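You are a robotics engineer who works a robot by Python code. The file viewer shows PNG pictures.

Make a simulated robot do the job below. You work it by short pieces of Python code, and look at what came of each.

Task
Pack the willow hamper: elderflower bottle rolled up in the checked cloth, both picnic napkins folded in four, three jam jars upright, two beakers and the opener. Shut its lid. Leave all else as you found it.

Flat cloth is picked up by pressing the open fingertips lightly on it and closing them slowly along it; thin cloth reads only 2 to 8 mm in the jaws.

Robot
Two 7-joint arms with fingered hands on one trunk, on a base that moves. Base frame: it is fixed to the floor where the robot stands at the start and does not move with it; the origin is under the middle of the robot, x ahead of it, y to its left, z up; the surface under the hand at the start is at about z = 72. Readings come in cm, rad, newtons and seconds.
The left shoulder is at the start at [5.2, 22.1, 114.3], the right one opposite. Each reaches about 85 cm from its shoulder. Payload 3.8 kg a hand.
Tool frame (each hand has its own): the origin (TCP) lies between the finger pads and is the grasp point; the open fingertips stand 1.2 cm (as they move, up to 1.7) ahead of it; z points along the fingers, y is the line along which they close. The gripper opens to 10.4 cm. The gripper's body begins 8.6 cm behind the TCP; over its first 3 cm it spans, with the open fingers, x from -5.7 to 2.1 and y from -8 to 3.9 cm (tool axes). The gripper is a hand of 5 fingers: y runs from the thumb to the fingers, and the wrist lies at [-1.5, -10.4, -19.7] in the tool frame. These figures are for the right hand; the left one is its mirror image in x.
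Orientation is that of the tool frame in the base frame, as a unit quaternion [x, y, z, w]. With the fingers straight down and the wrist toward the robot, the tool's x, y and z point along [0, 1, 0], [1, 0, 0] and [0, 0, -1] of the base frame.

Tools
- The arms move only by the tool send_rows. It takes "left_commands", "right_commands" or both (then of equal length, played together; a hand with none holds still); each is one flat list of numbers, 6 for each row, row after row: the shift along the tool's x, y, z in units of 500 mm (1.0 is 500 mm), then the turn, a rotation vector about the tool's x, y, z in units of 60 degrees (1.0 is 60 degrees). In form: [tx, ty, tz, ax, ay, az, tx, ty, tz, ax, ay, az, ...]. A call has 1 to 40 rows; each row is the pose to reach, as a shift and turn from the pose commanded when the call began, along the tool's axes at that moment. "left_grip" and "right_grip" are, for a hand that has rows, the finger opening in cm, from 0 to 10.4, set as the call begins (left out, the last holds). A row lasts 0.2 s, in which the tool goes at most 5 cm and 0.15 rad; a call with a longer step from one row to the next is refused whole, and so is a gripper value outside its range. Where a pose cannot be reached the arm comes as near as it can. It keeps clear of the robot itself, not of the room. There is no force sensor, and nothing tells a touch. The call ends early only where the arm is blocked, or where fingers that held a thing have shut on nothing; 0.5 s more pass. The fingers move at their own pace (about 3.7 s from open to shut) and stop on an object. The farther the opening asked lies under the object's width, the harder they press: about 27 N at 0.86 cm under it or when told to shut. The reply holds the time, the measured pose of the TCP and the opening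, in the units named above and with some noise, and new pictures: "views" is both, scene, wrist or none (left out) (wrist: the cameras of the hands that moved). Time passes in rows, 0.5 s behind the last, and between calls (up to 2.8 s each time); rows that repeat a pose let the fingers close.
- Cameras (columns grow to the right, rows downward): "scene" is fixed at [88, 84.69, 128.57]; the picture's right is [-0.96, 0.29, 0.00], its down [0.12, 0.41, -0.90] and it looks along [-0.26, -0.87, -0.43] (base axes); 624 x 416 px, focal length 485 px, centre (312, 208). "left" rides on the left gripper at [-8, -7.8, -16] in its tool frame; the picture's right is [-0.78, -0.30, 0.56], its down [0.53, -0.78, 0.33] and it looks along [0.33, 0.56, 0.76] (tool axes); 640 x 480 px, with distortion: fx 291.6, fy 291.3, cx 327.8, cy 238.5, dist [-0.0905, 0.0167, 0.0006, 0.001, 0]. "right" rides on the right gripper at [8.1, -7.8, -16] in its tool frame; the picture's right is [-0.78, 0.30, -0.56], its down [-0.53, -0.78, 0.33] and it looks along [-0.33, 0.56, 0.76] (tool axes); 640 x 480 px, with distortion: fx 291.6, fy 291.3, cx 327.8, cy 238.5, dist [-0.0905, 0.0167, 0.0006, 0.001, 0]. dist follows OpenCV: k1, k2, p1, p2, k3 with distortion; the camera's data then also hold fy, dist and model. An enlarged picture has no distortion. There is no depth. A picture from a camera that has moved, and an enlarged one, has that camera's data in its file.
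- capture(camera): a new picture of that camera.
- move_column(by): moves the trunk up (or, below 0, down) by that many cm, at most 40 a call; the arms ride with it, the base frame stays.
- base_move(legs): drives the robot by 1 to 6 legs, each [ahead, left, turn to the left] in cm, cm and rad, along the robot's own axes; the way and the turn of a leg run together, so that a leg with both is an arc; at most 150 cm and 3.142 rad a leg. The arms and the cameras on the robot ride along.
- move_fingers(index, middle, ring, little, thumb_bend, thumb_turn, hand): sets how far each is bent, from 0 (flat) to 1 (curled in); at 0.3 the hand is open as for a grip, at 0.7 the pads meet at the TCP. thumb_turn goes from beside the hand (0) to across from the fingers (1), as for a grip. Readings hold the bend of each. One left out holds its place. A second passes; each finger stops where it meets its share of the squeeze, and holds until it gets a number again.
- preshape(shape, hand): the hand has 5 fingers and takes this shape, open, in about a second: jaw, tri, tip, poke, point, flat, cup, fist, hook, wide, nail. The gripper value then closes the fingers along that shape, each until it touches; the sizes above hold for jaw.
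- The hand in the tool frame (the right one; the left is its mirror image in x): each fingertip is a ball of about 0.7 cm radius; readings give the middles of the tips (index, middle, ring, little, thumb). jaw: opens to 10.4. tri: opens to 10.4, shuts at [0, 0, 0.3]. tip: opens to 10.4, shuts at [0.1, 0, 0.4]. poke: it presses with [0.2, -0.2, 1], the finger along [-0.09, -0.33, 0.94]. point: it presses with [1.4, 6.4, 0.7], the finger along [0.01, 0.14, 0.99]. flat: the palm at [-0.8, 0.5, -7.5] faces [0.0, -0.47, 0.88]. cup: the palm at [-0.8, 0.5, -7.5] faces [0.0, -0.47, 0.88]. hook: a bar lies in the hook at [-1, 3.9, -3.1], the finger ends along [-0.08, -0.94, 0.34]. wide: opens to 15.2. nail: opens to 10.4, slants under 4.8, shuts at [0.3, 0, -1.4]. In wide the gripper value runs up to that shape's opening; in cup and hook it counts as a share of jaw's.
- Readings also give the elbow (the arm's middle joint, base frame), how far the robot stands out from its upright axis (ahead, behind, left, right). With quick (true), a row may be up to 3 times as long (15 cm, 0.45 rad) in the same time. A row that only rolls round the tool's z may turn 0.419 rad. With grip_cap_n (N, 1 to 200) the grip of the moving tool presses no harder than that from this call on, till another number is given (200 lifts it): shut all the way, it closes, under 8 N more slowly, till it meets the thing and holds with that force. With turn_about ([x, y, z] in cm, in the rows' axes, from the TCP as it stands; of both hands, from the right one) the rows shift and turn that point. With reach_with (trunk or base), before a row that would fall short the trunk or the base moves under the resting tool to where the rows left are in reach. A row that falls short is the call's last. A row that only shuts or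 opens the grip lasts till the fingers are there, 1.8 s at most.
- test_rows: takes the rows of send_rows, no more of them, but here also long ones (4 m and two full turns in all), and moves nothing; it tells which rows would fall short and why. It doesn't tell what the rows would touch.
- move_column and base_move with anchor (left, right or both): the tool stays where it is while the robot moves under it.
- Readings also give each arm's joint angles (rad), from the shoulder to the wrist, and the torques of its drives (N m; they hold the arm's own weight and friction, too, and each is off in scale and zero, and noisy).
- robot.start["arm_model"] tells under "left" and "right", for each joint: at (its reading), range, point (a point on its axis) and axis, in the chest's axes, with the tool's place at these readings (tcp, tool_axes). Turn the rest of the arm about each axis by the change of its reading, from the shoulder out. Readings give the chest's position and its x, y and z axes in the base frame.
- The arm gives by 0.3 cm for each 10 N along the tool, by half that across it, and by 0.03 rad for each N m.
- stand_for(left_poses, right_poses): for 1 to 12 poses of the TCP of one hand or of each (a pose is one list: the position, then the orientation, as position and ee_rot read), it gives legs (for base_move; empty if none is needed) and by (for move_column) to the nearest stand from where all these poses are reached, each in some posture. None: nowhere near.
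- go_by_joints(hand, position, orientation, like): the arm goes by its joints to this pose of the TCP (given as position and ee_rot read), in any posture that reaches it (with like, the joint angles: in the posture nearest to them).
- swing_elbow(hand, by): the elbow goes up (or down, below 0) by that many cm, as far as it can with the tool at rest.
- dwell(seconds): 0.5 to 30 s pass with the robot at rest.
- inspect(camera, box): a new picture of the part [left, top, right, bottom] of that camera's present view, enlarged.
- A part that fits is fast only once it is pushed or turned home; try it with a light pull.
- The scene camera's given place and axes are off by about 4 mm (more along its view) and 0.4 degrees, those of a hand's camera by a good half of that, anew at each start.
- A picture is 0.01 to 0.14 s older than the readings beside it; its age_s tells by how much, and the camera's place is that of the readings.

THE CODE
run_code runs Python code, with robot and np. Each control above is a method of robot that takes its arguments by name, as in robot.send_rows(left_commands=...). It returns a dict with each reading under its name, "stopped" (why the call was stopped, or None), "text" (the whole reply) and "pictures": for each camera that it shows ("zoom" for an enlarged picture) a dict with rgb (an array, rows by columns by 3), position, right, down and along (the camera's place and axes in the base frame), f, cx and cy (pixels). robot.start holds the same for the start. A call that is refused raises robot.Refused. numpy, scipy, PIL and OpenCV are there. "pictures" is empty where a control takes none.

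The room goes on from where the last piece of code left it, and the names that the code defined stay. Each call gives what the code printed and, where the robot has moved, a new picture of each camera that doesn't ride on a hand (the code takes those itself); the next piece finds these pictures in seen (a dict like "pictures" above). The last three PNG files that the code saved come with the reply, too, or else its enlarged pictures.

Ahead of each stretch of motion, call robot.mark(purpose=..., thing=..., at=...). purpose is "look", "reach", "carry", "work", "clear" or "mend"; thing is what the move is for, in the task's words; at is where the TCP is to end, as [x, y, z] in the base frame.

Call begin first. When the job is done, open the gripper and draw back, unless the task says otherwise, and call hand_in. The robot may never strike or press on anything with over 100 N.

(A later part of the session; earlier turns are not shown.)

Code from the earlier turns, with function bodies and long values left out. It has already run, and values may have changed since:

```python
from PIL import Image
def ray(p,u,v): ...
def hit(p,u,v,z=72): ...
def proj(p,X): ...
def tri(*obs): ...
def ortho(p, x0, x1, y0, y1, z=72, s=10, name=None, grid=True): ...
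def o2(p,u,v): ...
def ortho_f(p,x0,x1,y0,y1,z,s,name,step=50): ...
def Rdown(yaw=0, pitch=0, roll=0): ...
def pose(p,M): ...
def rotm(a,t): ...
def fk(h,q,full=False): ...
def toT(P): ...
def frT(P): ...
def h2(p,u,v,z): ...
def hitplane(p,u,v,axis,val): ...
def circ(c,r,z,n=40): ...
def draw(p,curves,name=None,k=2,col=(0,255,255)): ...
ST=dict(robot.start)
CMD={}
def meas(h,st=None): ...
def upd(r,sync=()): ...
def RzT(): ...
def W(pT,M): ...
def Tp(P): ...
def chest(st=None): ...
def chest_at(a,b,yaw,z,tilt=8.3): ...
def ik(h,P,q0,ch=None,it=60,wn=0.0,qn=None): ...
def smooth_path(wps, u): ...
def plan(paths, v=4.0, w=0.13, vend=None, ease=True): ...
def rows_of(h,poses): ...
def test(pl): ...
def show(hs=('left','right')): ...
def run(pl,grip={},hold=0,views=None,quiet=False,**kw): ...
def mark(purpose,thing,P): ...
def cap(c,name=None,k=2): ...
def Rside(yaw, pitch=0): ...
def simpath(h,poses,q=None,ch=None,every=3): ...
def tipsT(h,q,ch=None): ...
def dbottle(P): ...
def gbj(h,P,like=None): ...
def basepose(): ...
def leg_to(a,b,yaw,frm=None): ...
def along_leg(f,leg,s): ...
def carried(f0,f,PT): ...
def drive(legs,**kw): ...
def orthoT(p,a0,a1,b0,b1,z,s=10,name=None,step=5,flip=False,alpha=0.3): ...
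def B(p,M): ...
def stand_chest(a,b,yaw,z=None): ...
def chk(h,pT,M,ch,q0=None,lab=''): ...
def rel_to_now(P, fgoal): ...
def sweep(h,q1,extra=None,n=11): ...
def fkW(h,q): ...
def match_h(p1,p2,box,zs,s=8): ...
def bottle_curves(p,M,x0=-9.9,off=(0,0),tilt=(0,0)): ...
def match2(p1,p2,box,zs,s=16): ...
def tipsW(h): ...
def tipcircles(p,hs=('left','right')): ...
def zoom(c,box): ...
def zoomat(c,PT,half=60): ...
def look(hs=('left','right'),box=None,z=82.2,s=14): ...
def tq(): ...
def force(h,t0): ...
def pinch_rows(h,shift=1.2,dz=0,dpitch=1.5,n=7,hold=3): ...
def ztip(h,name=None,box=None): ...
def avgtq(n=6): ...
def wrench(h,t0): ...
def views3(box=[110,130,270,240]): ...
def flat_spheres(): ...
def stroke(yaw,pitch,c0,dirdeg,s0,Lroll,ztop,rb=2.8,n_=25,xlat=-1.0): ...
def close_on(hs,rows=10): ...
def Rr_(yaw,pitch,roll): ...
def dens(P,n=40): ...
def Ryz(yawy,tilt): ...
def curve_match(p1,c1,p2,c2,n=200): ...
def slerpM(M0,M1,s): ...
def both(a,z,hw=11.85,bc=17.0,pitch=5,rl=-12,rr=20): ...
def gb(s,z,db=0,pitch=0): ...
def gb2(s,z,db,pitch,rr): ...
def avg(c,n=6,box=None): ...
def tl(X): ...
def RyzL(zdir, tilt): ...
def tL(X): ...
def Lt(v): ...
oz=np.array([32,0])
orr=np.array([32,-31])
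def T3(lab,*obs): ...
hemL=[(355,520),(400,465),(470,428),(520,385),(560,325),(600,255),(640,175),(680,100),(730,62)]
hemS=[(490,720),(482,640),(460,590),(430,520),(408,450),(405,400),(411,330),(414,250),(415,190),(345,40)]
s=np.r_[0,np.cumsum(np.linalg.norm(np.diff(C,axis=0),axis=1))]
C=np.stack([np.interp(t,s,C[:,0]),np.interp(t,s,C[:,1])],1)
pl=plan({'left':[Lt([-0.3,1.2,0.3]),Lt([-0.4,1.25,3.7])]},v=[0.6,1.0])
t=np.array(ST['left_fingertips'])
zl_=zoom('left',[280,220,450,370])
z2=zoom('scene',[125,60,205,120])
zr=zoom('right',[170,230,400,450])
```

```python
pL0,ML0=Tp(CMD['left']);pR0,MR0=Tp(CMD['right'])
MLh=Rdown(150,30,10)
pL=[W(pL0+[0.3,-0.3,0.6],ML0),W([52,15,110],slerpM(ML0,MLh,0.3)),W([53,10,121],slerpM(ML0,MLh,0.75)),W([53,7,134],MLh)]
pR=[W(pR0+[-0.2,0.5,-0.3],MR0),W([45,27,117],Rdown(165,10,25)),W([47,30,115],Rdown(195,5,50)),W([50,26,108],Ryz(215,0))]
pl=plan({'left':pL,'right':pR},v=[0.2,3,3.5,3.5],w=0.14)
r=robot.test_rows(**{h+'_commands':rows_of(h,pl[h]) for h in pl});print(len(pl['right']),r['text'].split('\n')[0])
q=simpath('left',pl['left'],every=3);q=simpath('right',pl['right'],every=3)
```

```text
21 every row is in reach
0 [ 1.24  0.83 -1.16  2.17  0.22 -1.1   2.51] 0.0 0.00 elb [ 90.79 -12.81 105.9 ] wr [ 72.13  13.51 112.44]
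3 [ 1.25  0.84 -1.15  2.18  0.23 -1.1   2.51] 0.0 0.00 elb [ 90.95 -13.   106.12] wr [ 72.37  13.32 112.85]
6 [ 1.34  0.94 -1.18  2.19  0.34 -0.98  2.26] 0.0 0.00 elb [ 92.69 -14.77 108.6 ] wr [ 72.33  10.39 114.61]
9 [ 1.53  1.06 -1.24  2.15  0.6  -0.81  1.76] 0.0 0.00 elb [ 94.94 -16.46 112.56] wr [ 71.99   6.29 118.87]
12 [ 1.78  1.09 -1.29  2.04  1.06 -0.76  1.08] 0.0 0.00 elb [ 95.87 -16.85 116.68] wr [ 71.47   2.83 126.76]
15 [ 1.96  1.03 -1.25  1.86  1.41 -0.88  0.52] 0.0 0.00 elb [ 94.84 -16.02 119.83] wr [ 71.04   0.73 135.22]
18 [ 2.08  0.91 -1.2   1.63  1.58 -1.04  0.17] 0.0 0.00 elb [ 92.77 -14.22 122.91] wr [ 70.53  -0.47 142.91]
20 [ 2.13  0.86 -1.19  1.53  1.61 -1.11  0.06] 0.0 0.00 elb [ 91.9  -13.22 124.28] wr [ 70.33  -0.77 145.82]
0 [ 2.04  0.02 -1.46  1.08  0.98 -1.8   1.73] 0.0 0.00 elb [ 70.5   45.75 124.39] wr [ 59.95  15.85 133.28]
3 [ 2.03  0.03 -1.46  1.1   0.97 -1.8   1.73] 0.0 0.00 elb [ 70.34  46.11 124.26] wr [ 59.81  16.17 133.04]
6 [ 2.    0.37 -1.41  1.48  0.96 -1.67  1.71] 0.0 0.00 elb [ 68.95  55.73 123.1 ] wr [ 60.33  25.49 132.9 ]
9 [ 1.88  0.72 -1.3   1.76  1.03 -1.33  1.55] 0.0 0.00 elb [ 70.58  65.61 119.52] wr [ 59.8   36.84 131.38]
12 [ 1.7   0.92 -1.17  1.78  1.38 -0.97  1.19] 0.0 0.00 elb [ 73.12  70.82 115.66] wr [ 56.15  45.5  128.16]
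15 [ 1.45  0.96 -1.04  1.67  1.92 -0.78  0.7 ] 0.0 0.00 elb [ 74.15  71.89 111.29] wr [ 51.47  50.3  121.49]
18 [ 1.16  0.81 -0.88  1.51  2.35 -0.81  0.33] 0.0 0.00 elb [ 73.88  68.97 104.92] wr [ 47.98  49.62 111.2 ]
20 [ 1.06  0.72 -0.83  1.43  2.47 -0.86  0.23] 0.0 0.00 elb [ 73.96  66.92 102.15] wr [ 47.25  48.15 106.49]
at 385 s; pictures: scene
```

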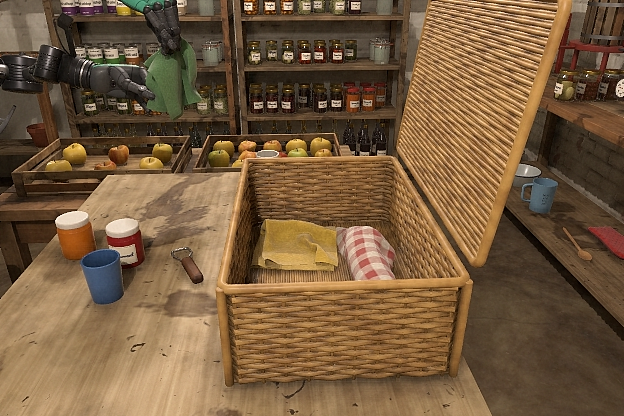

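```python
mark('mend','green napkin',pL[-1][0])
pl={h:[pl[h][0]]+pl[h] for h in pl}
run(pl,grip={'right':4.0})
t=np.array(ST['left_fingertips']);print((t[0,1]-t[4,1]).round(2))
pr=cap('right','b.png');pl_=cap('left','a.png')
zs=zoom('scene',[60,0,260,170]);draw(zs,[],'c.png',k=2)
```

```text
left T [ 52.9    7.03 133.96] err [-0.1   0.03 -0.04] 0.004 grip 0.0 bend [0.7, 0.7, 0.72, 0.72, 0.71, 1.0] q [ 2.12  0.85 -1.17  1.53  1.6  -1.12  0.07] elb [ 91.62 -13.08 124.2 ]
right T [ 49.91  26.05 107.97] err [-0.09  0.05 -0.03] 0.002 grip 3.93 bend [0.54, 0.55, 0.54, 0.55, 0.55, 1.0] q [ 1.05  0.71 -0.8   1.42  2.44 -0.87  0.25] elb [ 74.08  66.62 101.79]
0.67
at 394 s; pictures: scene, b.png, a.png, c.png
```

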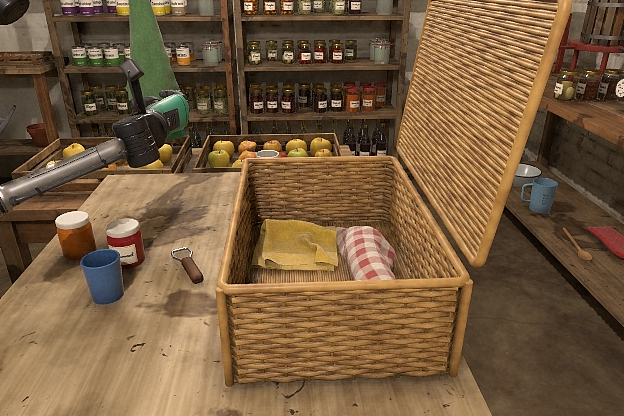

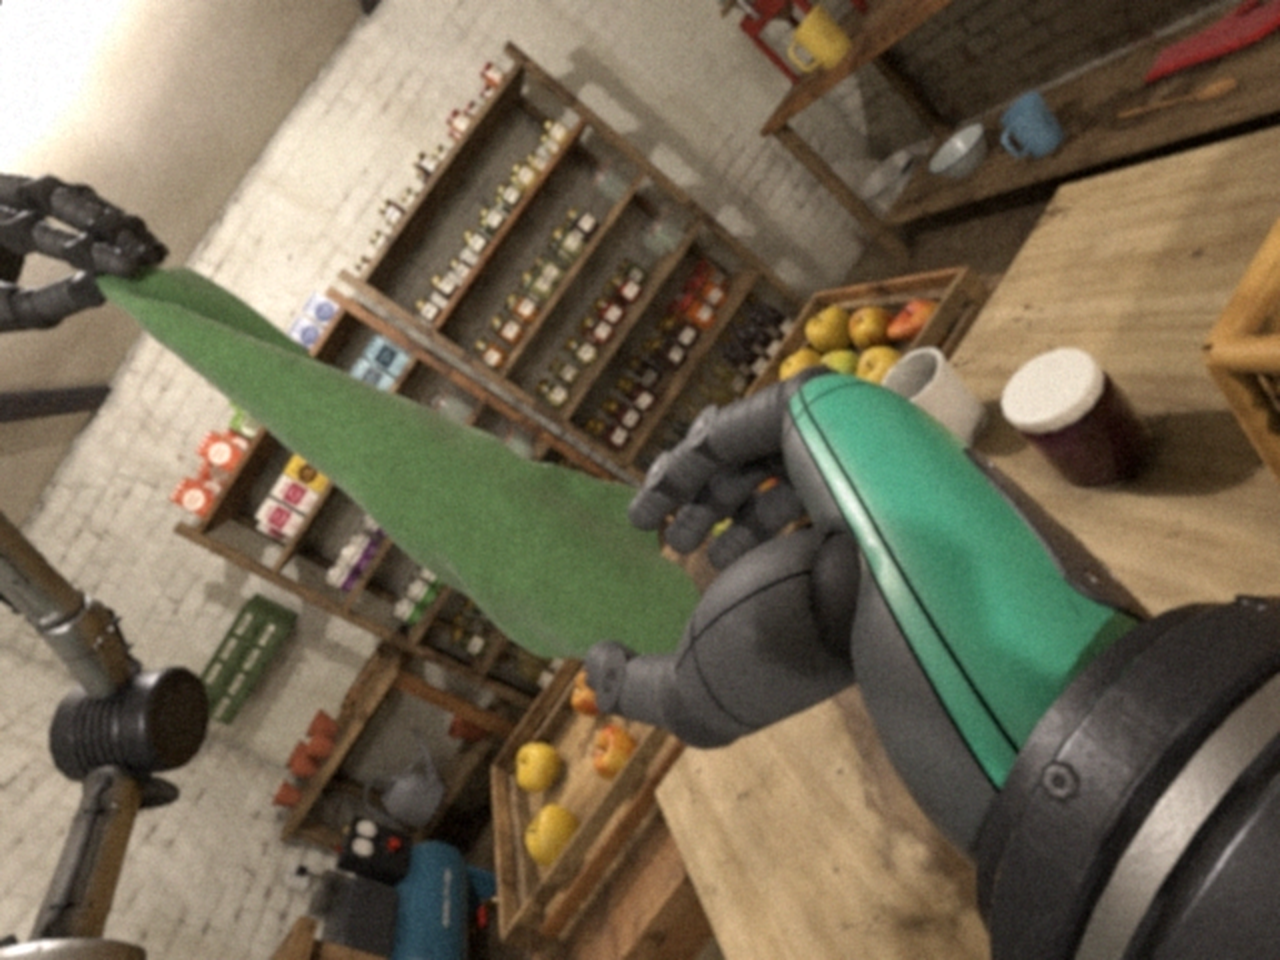

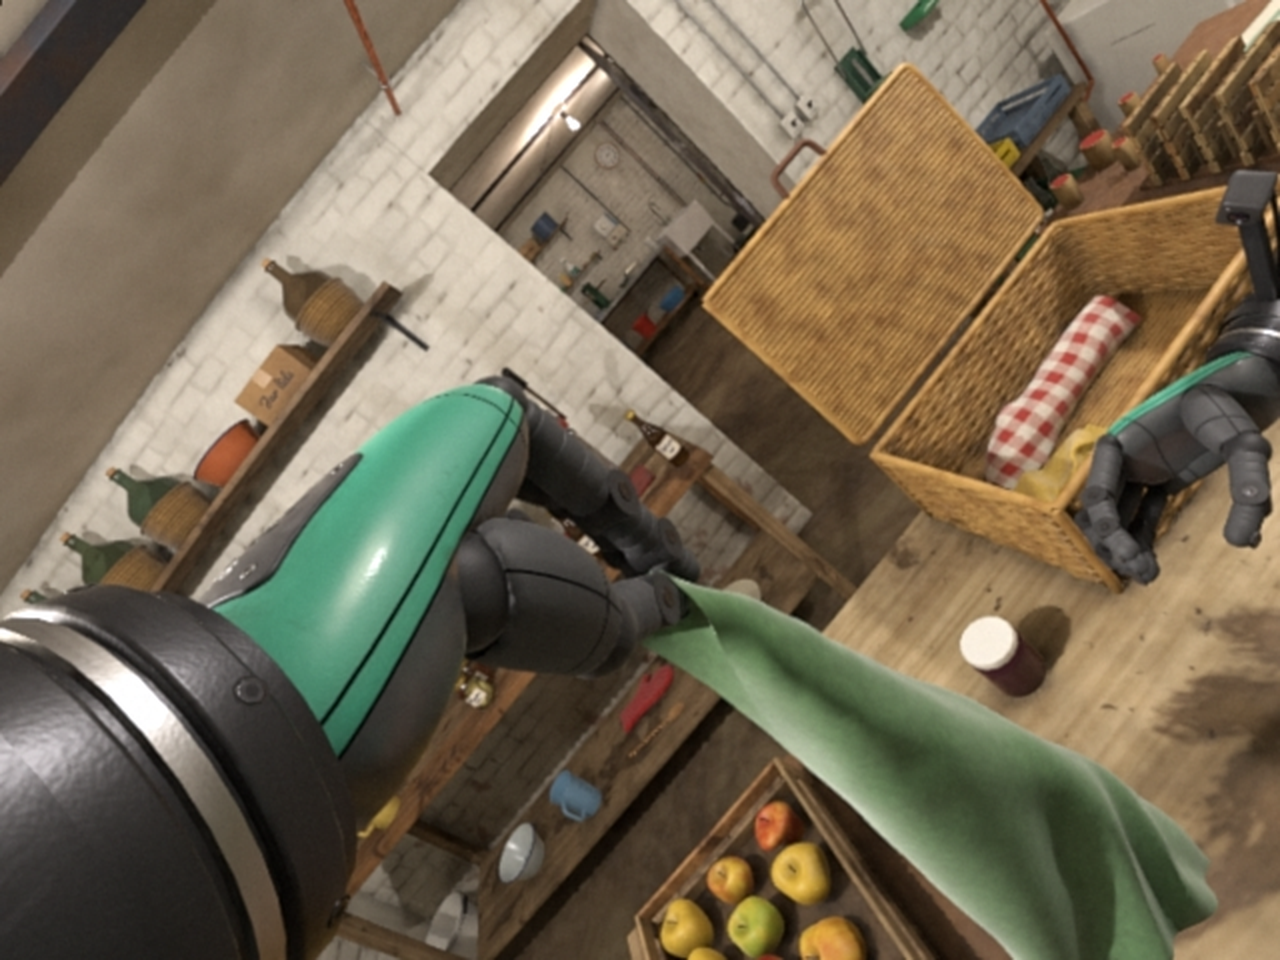

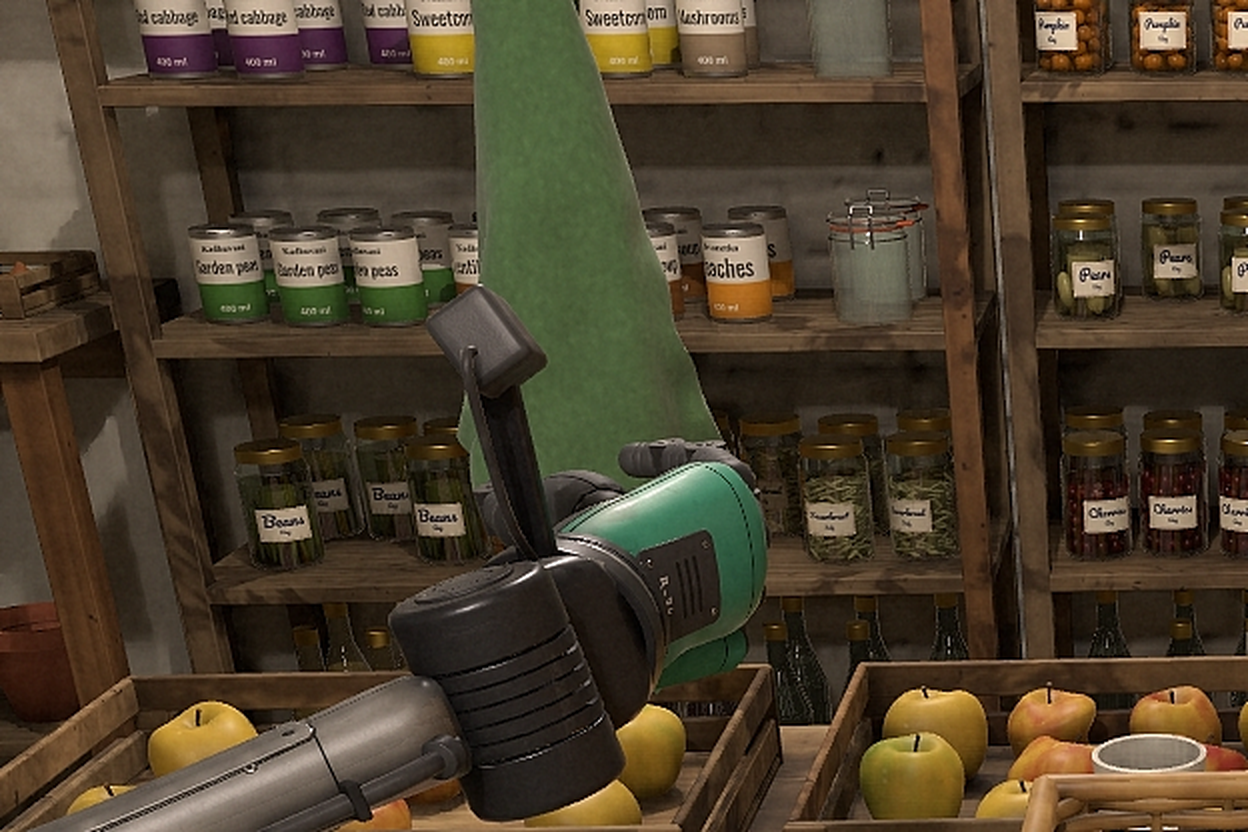

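```python
zl_=zoom('left',[300,255,440,380]);draw(zl_,[],'a.png',k=2)
zr=zoom('right',[20,90,200,230]);draw(zr,[],'b.png',k=2)
z3=zoom('left',[440,330,640,480]);z4=zoom('right',[200,190,400,360]);Image.fromarray(np.hstack([z3['rgb'],z4['rgb']])).save('c.png')
print(toT(pl_['position']),toT(pr['position']))
```

```text
[ 70.22   9.36 142.41] [ 47.13  43.6  115.93]
at 394 s; pictures: a.png, b.png, c.png
```

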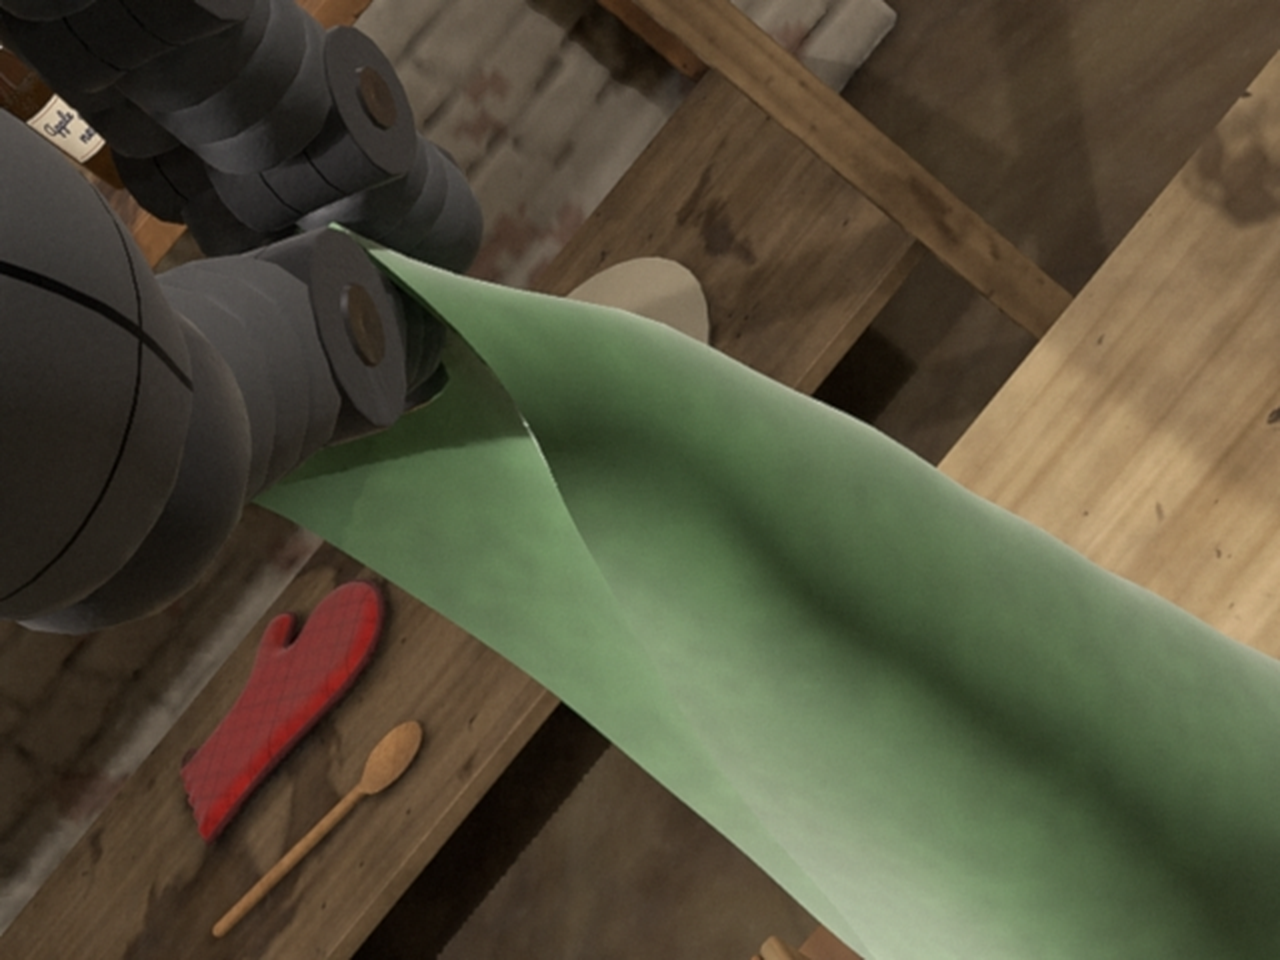

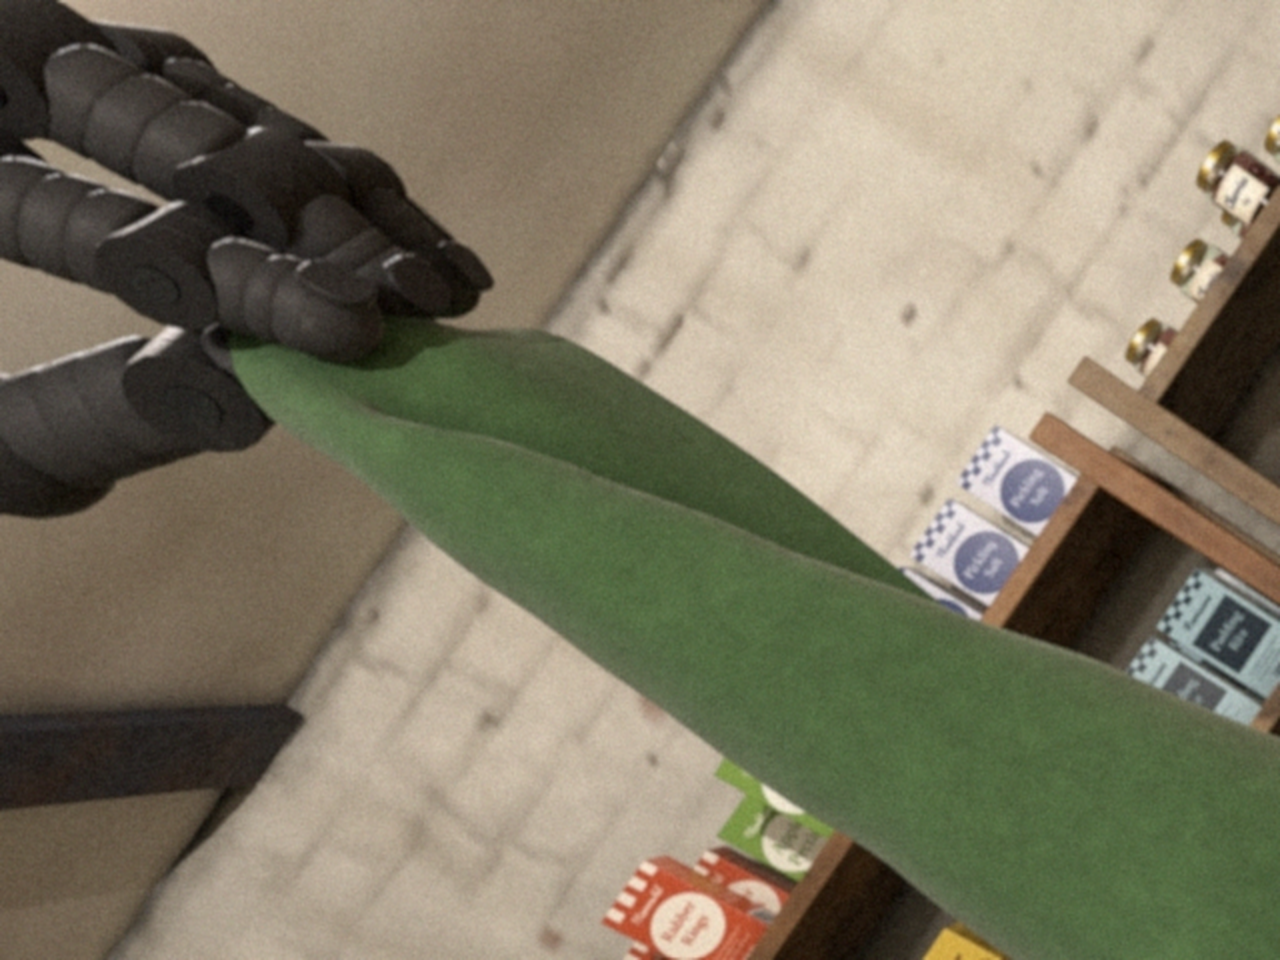

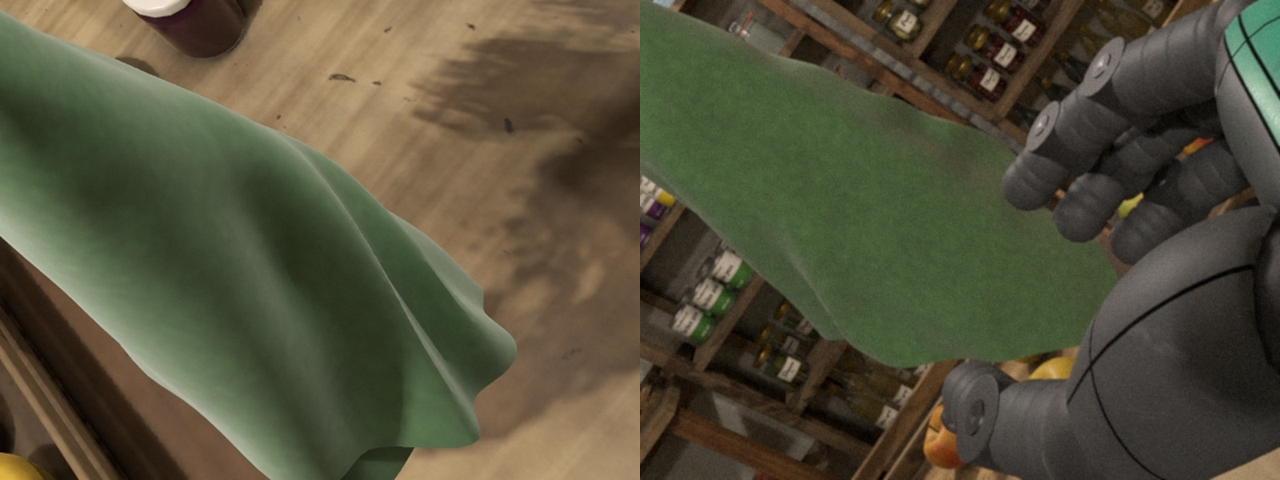

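```python
for P,M in[([55,6,143],Rdown(220,30,10)),([55,6,143],Rdown(235,35,10)),([55,4,141],Rdown(235,30,10)),([55,2,141],Rdown(250,35,10))]:
    pl=plan({'left':[W(P,M)]},w=0.13)
    r=robot.test_rows(left_commands=rows_of('left',pl['left']));print(len(pl['left']),r['text'].split('\n')[0][:200])
    simpath('left',pl['left'],every=50)
for P,M in[([59,9,113],Ryz(205,55)),([59,9,118],Ryz(205,55)),([59,9,118],Ryz(220,60))]:
    pl=plan({'right':[W(P,M)]},w=0.13);simpath('right',pl['right'],every=50)
```

```text
11 every row is in reach
0 [ 2.13  0.85 -1.18  1.54  1.56 -1.13  0.12] 0.0 0.00 elb [ 91.81 -13.08 124.46] wr [ 70.71  -0.06 146.13]
10 [ 2.54  0.28 -1.53  1.1   0.96 -1.85  0.92] 0.0 0.00 elb [ 88.29   1.46 136.08] wr [ 68.22  19.63 154.82]
13 every row is in reach
0 [ 2.13  0.85 -1.18  1.55  1.56 -1.12  0.12] 0.0 0.00 elb [ 91.84 -13.12 124.41] wr [ 70.74  -0.04 146.03]
12 [ 2.53  0.12 -1.63  0.94  0.83 -1.97  1.01] 0.0 0.00 elb [ 86.73   5.7  136.08] wr [ 64.8   23.37 153.13]
13 every row is in reach
0 [ 2.13  0.85 -1.18  1.55  1.56 -1.12  0.12] 0.0 0.00 elb [ 91.84 -13.13 124.4 ] wr [ 70.7   -0.11 146.02]
12 [ 2.51  0.19 -1.62  0.97  0.88 -1.98  1.01] 0.0 0.00 elb [ 86.71   3.82 135.55] wr [ 64.25  20.58 152.83]
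15 every row is in reach
0 [ 2.13  0.85 -1.18  1.55  1.56 -1.12  0.12] 0.0 0.00 elb [ 91.88 -13.17 124.36] wr [ 70.72  -0.13 145.95]
14 [ 2.53  0.04 -1.85  0.75  0.9  -2.01  1.07] 0.0 0.00 elb [ 85.69   7.98 135.5 ] wr [ 59.97  21.31 151.13]
0 [ 1.02  0.7  -0.79  1.45  2.46 -0.83  0.25] 0.0 0.00 elb [ 74.29  66.41 101.15] wr [ 47.85  47.34 105.84]
8 [ 0.47 -0.16 -0.55  1.52  2.68 -0.47 -0.2 ] 0.0 0.00 elb [86.85 45.29 88.54] wr [64.21 22.55 95.98]
0 [ 1.02  0.7  -0.79  1.45  2.46 -0.83  0.25] 0.0 0.00 elb [ 74.25  66.44 101.24] wr [ 47.85  47.34 106.06]
8 [ 0.54 -0.15 -0.57  1.61  2.63 -0.34 -0.1 ] 0.0 0.00 elb [85.18 45.11 89.31] wr [ 64.21  22.55 100.98]
0 [ 1.03  0.69 -0.79  1.44  2.46 -0.85  0.25] 0.0 0.00 elb [ 74.12  66.33 101.36] wr [ 47.57  47.44 106.11]
9 [ 0.66 -0.08 -0.62  1.49  2.78 -0.5   0.07] 0.0 0.00 elb [81.93 46.31 90.69] wr [ 61.5   22.27 100.17]
at 394 s; pictures: scene
```

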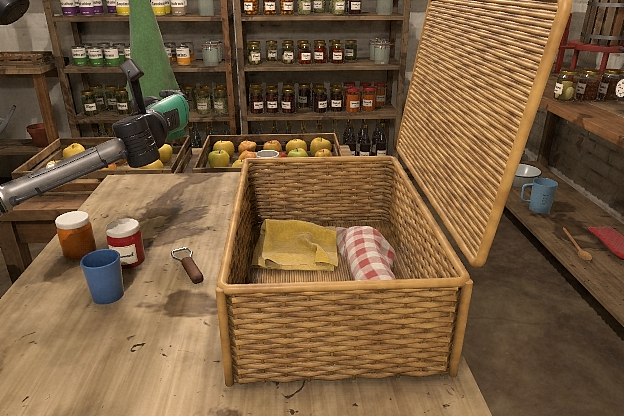

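```python
pl=plan({'left':[W([54,4,141],Rdown(240,33,10))],'right':[W([59,17,108],Ryz(205,35))]},w=0.11)
r=robot.test_rows(**{h+'_commands':rows_of(h,pl[h]) for h in pl});print(len(pl['right']),r['text'].split('\n')[0])
q=simpath('right',pl['right'],every=50)
if 'every row is in reach' in r['text']:
    mark('mend','green napkin',frT([59,17,108]))
    run(pl)
    t=np.array(ST['left_fingertips']);print((t[0,1]-t[4,1]).round(2))
    pr=cap('right','b.png');pl_=cap('left','a.png')
    zs=zoom('scene',[70,0,220,110]);draw(zs,[],'c.png',k=2)
```

```text
16 every row is in reach
0 [ 1.03  0.71 -0.8   1.44  2.45 -0.85  0.25] 0.0 0.00 elb [ 74.22  66.69 101.54] wr [ 47.55  47.93 106.21]
15 [ 0.49  0.33 -0.61  1.76  2.62 -0.42 -0.02] 0.0 0.00 elb [83.84 59.09 89.05] wr [62.01 35.28 95.46]
left T [ 53.93   3.98 141.01] err [-0.07 -0.02  0.01] 0.005 grip 0.0 bend [0.7, 0.7, 0.72, 0.72, 0.72, 1.0] q [ 2.48  0.1  -1.64  0.85  0.8  -1.98  1.01] elb [ 85.44   6.14 134.99]
right T [ 58.94  17.07 108.05] err [-0.06  0.07  0.05] 0.003 grip 3.93 bend [0.54, 0.55, 0.54, 0.55, 0.55, 1.0] q [ 0.44  0.27 -0.54  1.76  2.44 -0.46  0.12] elb [85.01 57.72 88.28]
0.67
at 400 s; pictures: scene, b.png, a.png, c.png
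```

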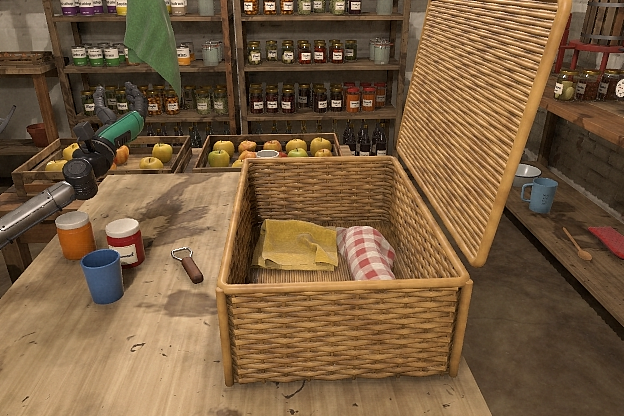

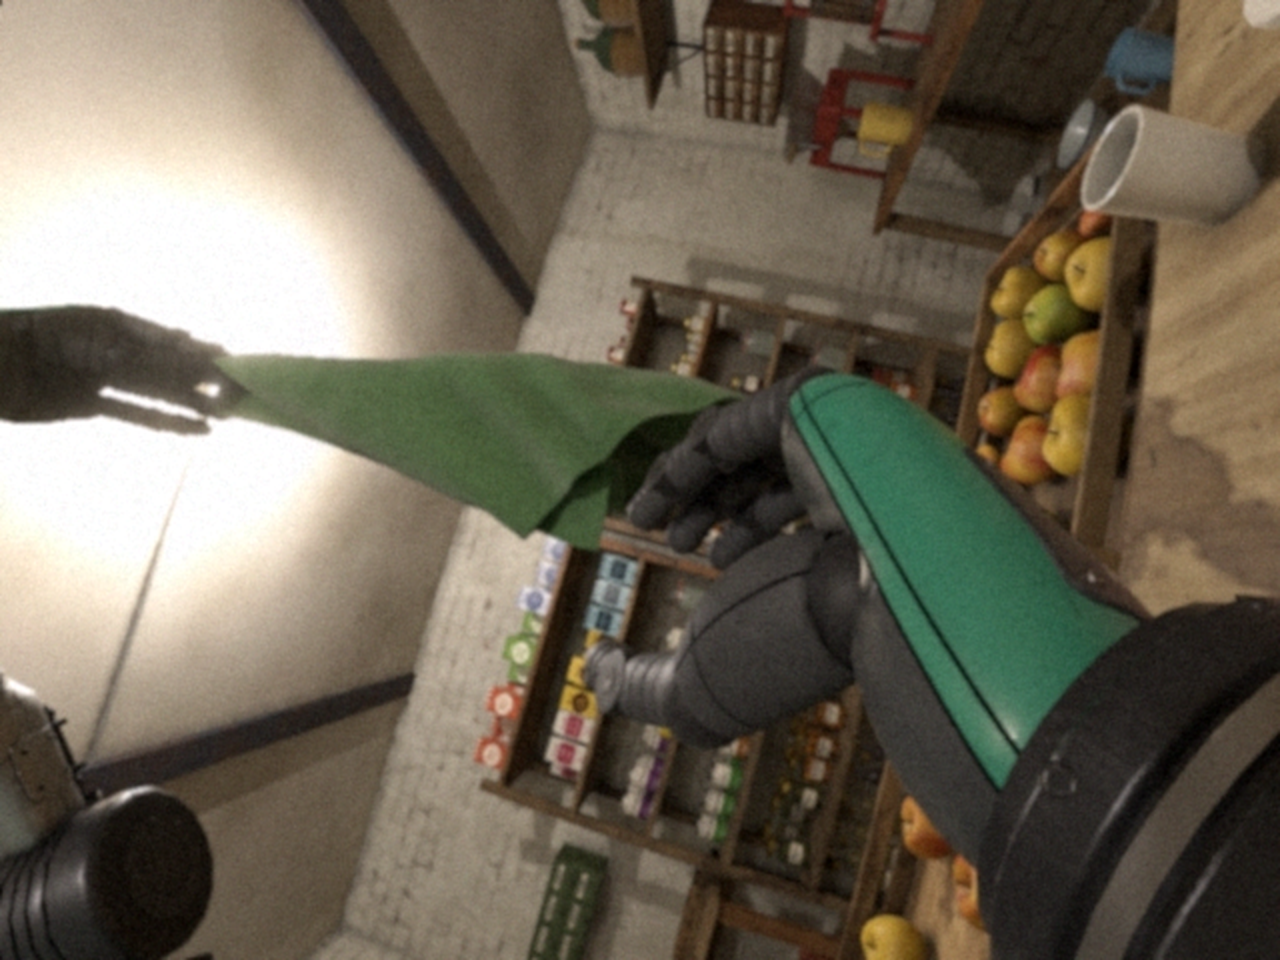

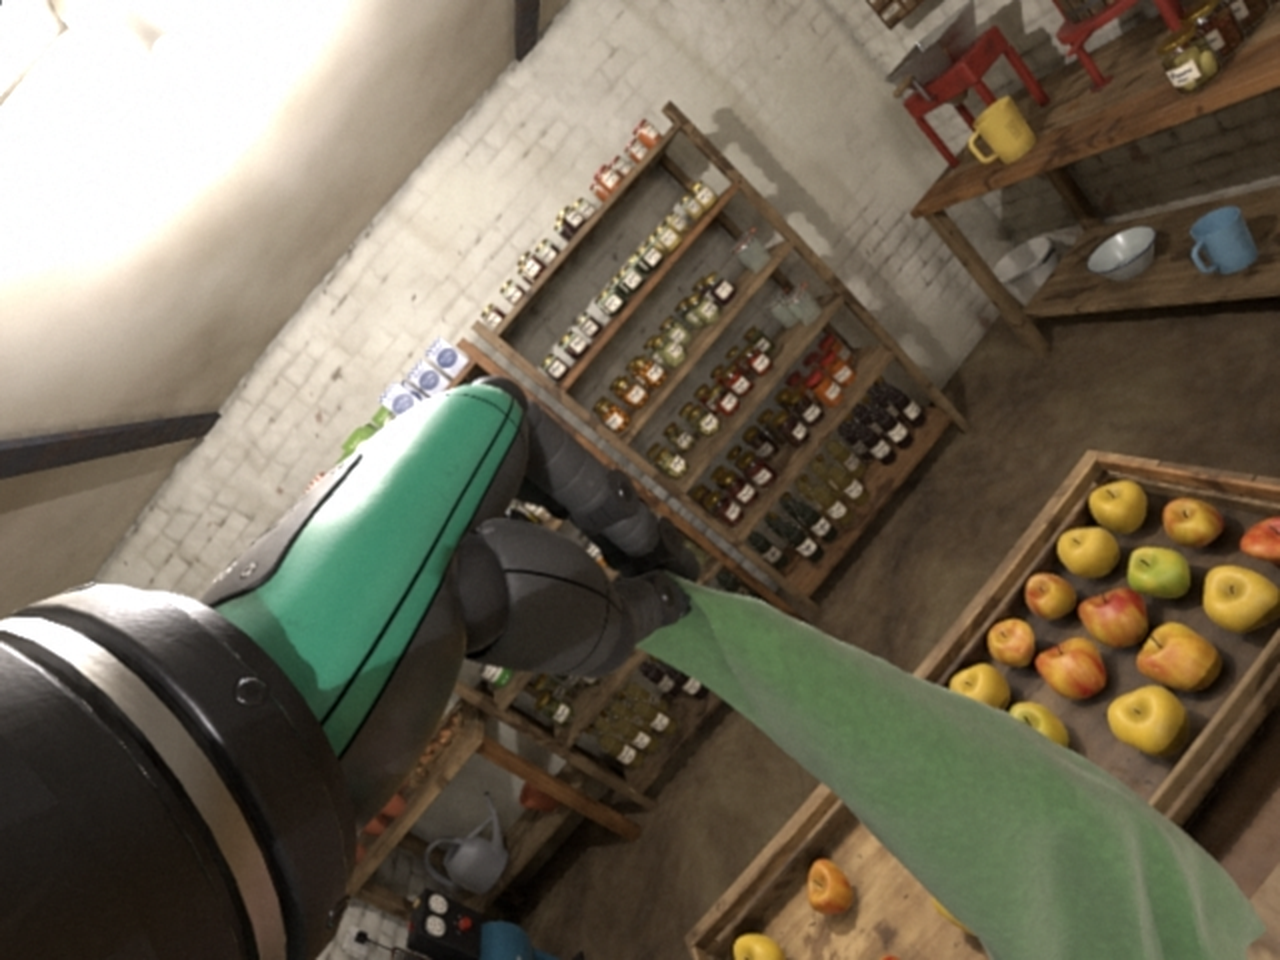

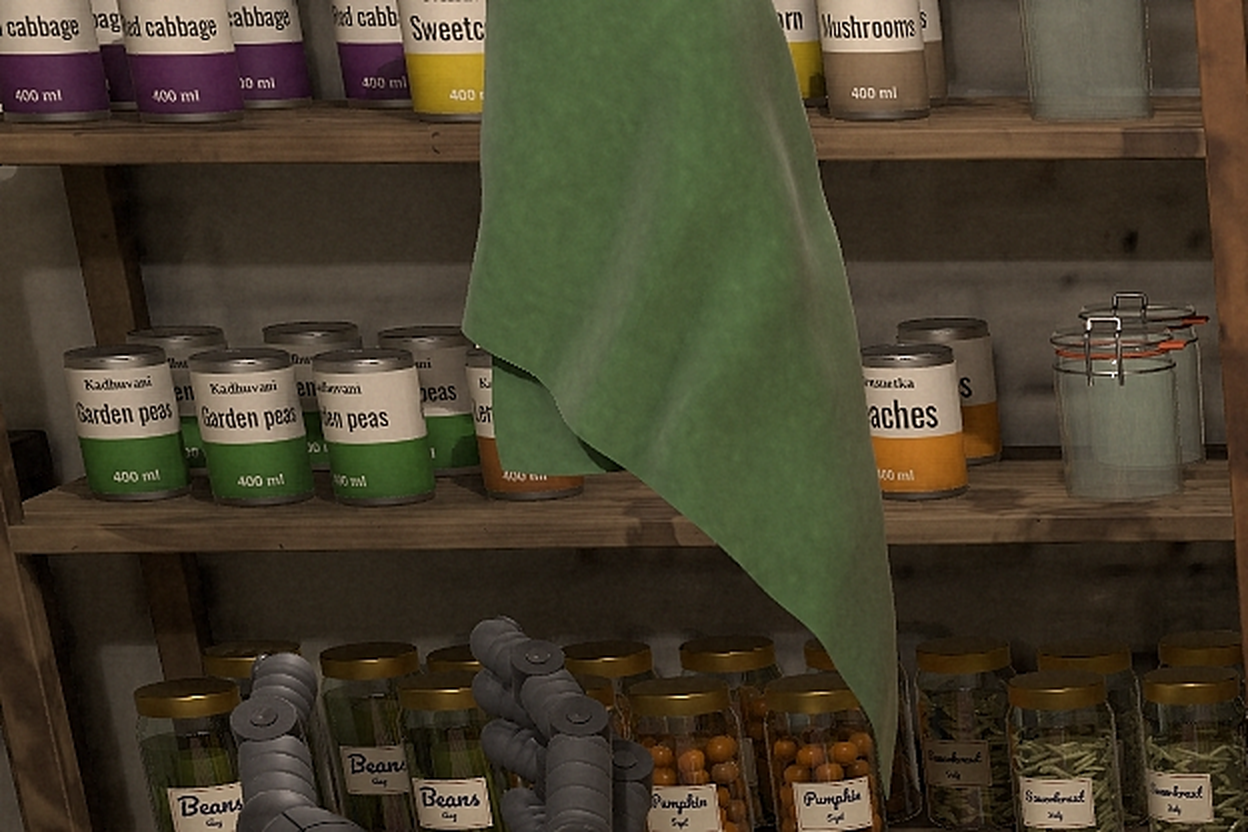

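```python
zr=zoom('right',[220,170,380,300]);draw(zr,[],'b.png',k=2)
zl_=zoom('left',[420,340,640,480]);draw(zl_,[],'a.png',k=2)
def T4(lab,*obs):
    X,e_=tri(*obs);print(lab,toT(X).round(1),e_)
T4('Y',o2(zs,465,337),o2(pr,525,538));T4('Z',o2(zs,498,474),o2(pr,598,548))
print(toT(pr['position']),toT(pl_['position']))
ps=cap('scene');z2=zoom('scene',[30,170,170,290]);draw(z2,[],'c.png',k=2)
```

```text
Y [ 58.6   8.1 115.7] [0.02, 0.02]
Z [ 58.1   8.4 111.9] [0.05, 0.05]
[ 58.52  36.42 105.39] [ 51.78  21.72 148.68]
at 400 s; pictures: b.png, a.png, c.png
```

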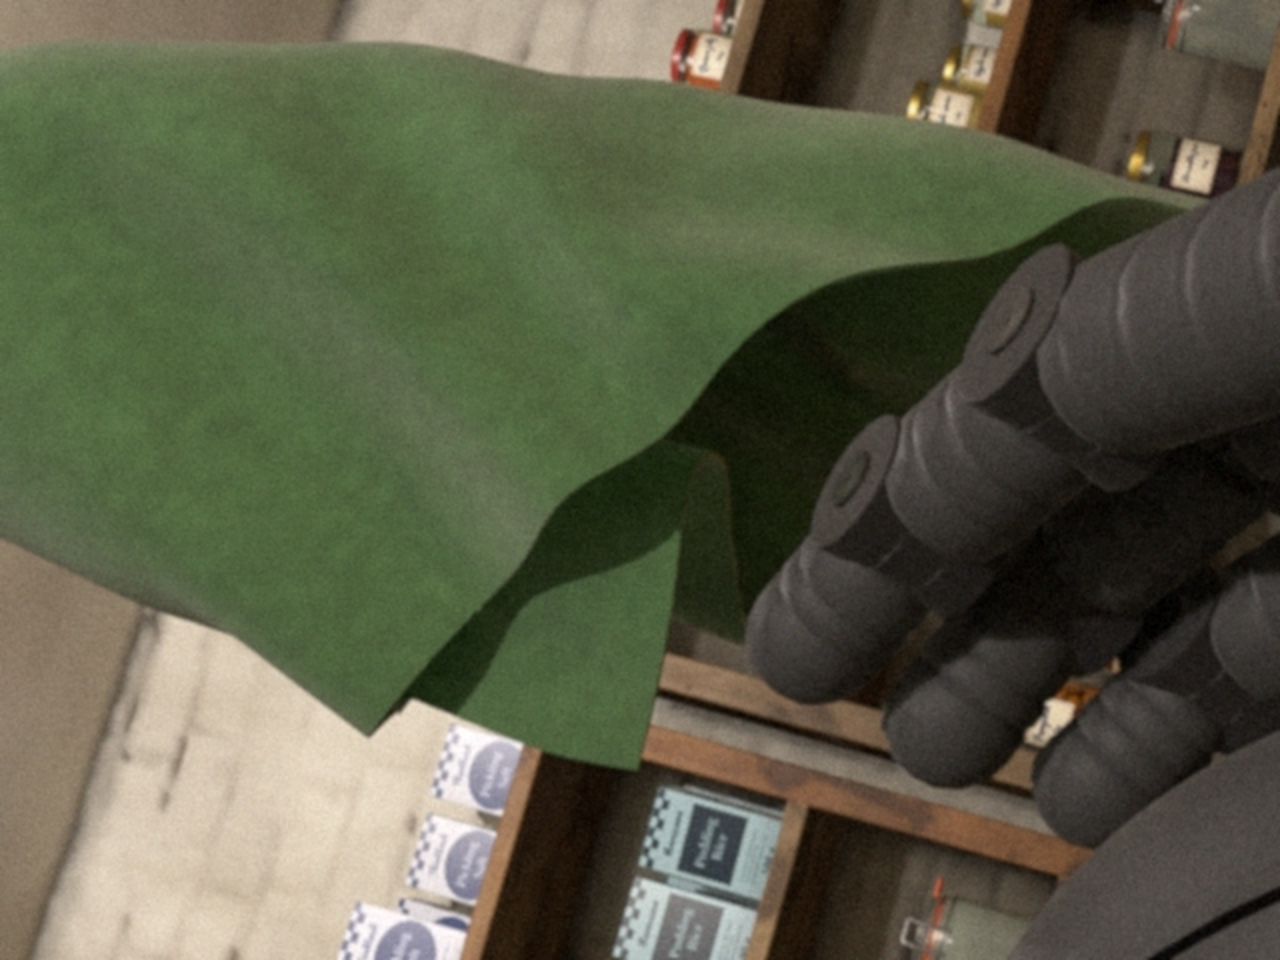

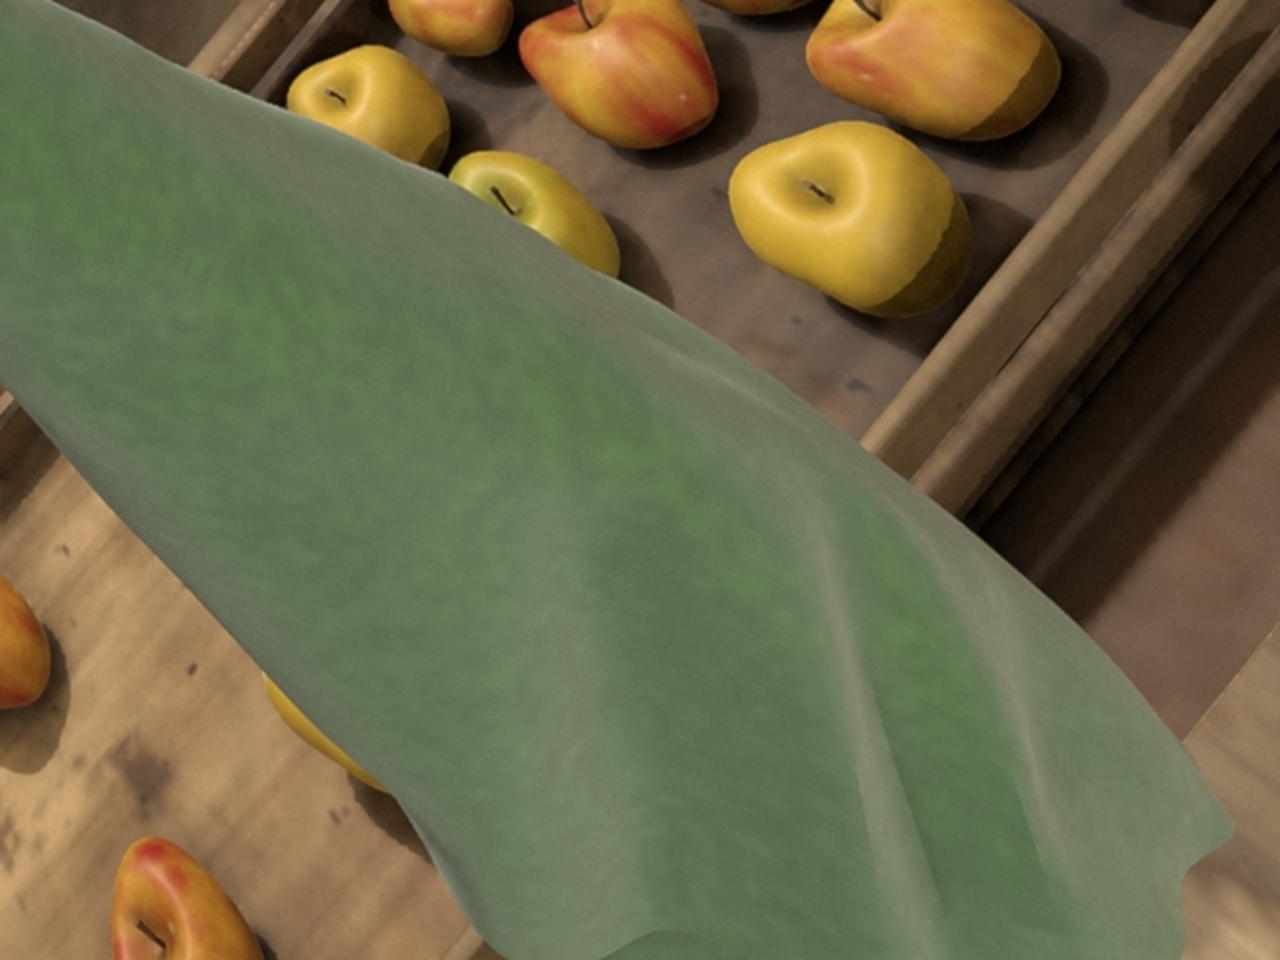

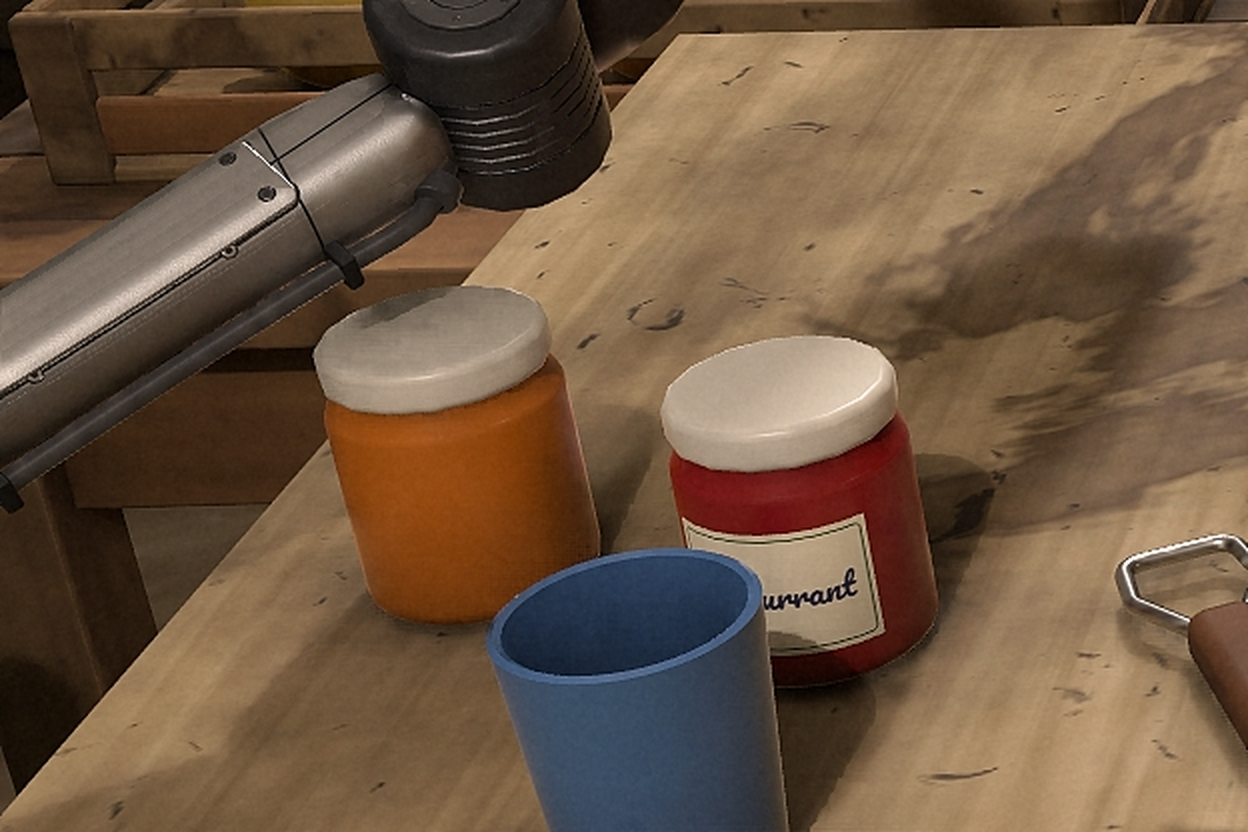

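```python
def trace(p1,c1,p2,c2):
    C=np.array(c2,float);s=np.r_[0,np.cumsum(np.linalg.norm(np.diff(C,axis=0),axis=1))];t=np.linspace(0,s[-1],300);C=np.stack([np.interp(t,s,C[:,0]),np.interp(t,s,C[:,1])],1)
    for uv in c1:
        res=[tri(o2(p1,*uv),o2(p2,*c)) for c in C];e_=np.array([max(r[1]) for r in res]);k=e_.argmin()
        ok=[toT(r[0]) for r,x in zip(res,e_) if x<e_[k]+0.08]
        print(uv,toT(res[k][0]).round(1),e_[k],'b range',ok[0][1].round(1),ok[-1][1].round(1))
print('Y edge');trace(zr,[(372,735),(440,660),(510,580),(560,503),(620,463),(680,420),(750,335),(850,275)],zs,[(465,337),(500,358),(545,385),(565,425),(620,465),(700,525),(760,580),(820,635)])
print('Z edge');trace(zr,[(638,768),(660,670),(680,530),(698,460)],zs,[(498,474),(560,475),(620,468),(660,466)])
print('Y hem');trace(zr,[(300,680),(235,635),(130,600),(10,545)],zs,[(463,330),(475,270),(482,210),(480,150),(488,0)])
print('Z hem');trace(zr,[(560,755),(480,725),(415,700)],zs,[(498,474),(494,420),(492,355),(490,300)])
ch=chest()
for zd,t_ in[(185,25),(200,25),(215,25),(215,40)]:
    chk('right',[56,9,117.5],Ryz(zd-90,t_),ch,[0.6,0,-0.6,1.6,2.0,0.8,0.2],str((zd,t_)))
```

```text
Y edge
(372, 735) [ 58.6   7.9 115.7] 0.01 b range 7.9 7.9
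(440, 660) [ 57.4   8.2 115. ] 0.0 b range 8.2 8.2
(510, 580) [ 56.1   8.9 114.1] 0.01 b range 8.8 9.1
(560, 503) [ 55.1  10.4 113.3] 0.0 b range 10.4 10.4
(620, 463) [ 54.4  10.4 112.7] 0.0 b range 10.4 10.3
(680, 420) [ 53.7  10.4 112.1] 0.0 b range 10.4 10.4
(750, 335) [ 52.6  11.1 111.4] 0.01 b range 11.1 11.0
(850, 275) [ 51.5  11.  110.3] 0.01 b range 11.1 11.0
Z edge
(638, 768) [ 58.1   8.  111.9] 0.0 b range 8.2 7.8
(660, 670) [ 56.7   8.3 111.9] 0.0 b range 8.6 8.1
(680, 530) [ 54.9   8.7 112.1] 0.0 b range 9.0 8.4
(698, 460) [ 53.9   8.6 112.1] 0.0 b range 8.9 8.3
Y hem
(300, 680) [ 58.2   8.5 116.7] 0.0 b range 9.8 7.1
(235, 635) [ 57.8   8.3 117.9] 0.0 b range 9.4 7.3
(130, 600) [ 57.7   6.9 120.2] 0.0 b range 7.4 6.2
(10, 545) [ 57.4   6.2 122.7] 0.0 b range 7.0 5.4
Z hem
(560, 755) [ 58.2   7.9 113. ] 0.0 b range 8.3 7.4
(480, 725) [ 58.1   7.7 114.3] 0.0 b range 8.2 7.1
(415, 700) [ 58.    7.5 115.3] 0.0 b range 8.1 7.0
(185, 25) right [ 1.25 -0.4  -1.29  1.06  2.05  2.01 -0.12] err 1.5 0.05 d 57 elb [ 77.  35. 104.] wr [ 74.   3. 108.]
(200, 25) right [ 0.95 -0.4  -1.06  1.26  1.74  1.66 -0.16] err 0.0 0.00 d 54 elb [81. 36. 98.] wr [ 76.   5. 108.]
(215, 25) right [ 0.63 -0.4  -0.87  1.54  1.56  1.18 -0.21] err 0.0 0.00 d 49 elb [86. 38. 93.] wr [ 76.  10. 108.]
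(215, 40) right [ 0.67 -0.4  -0.86  1.35  1.31  1.2   0.2 ] err 0.0 0.00 d 52 elb [85. 38. 93.] wr [ 74.   9. 104.]
at 400 s; pictures: none, as the robot has not moved
```

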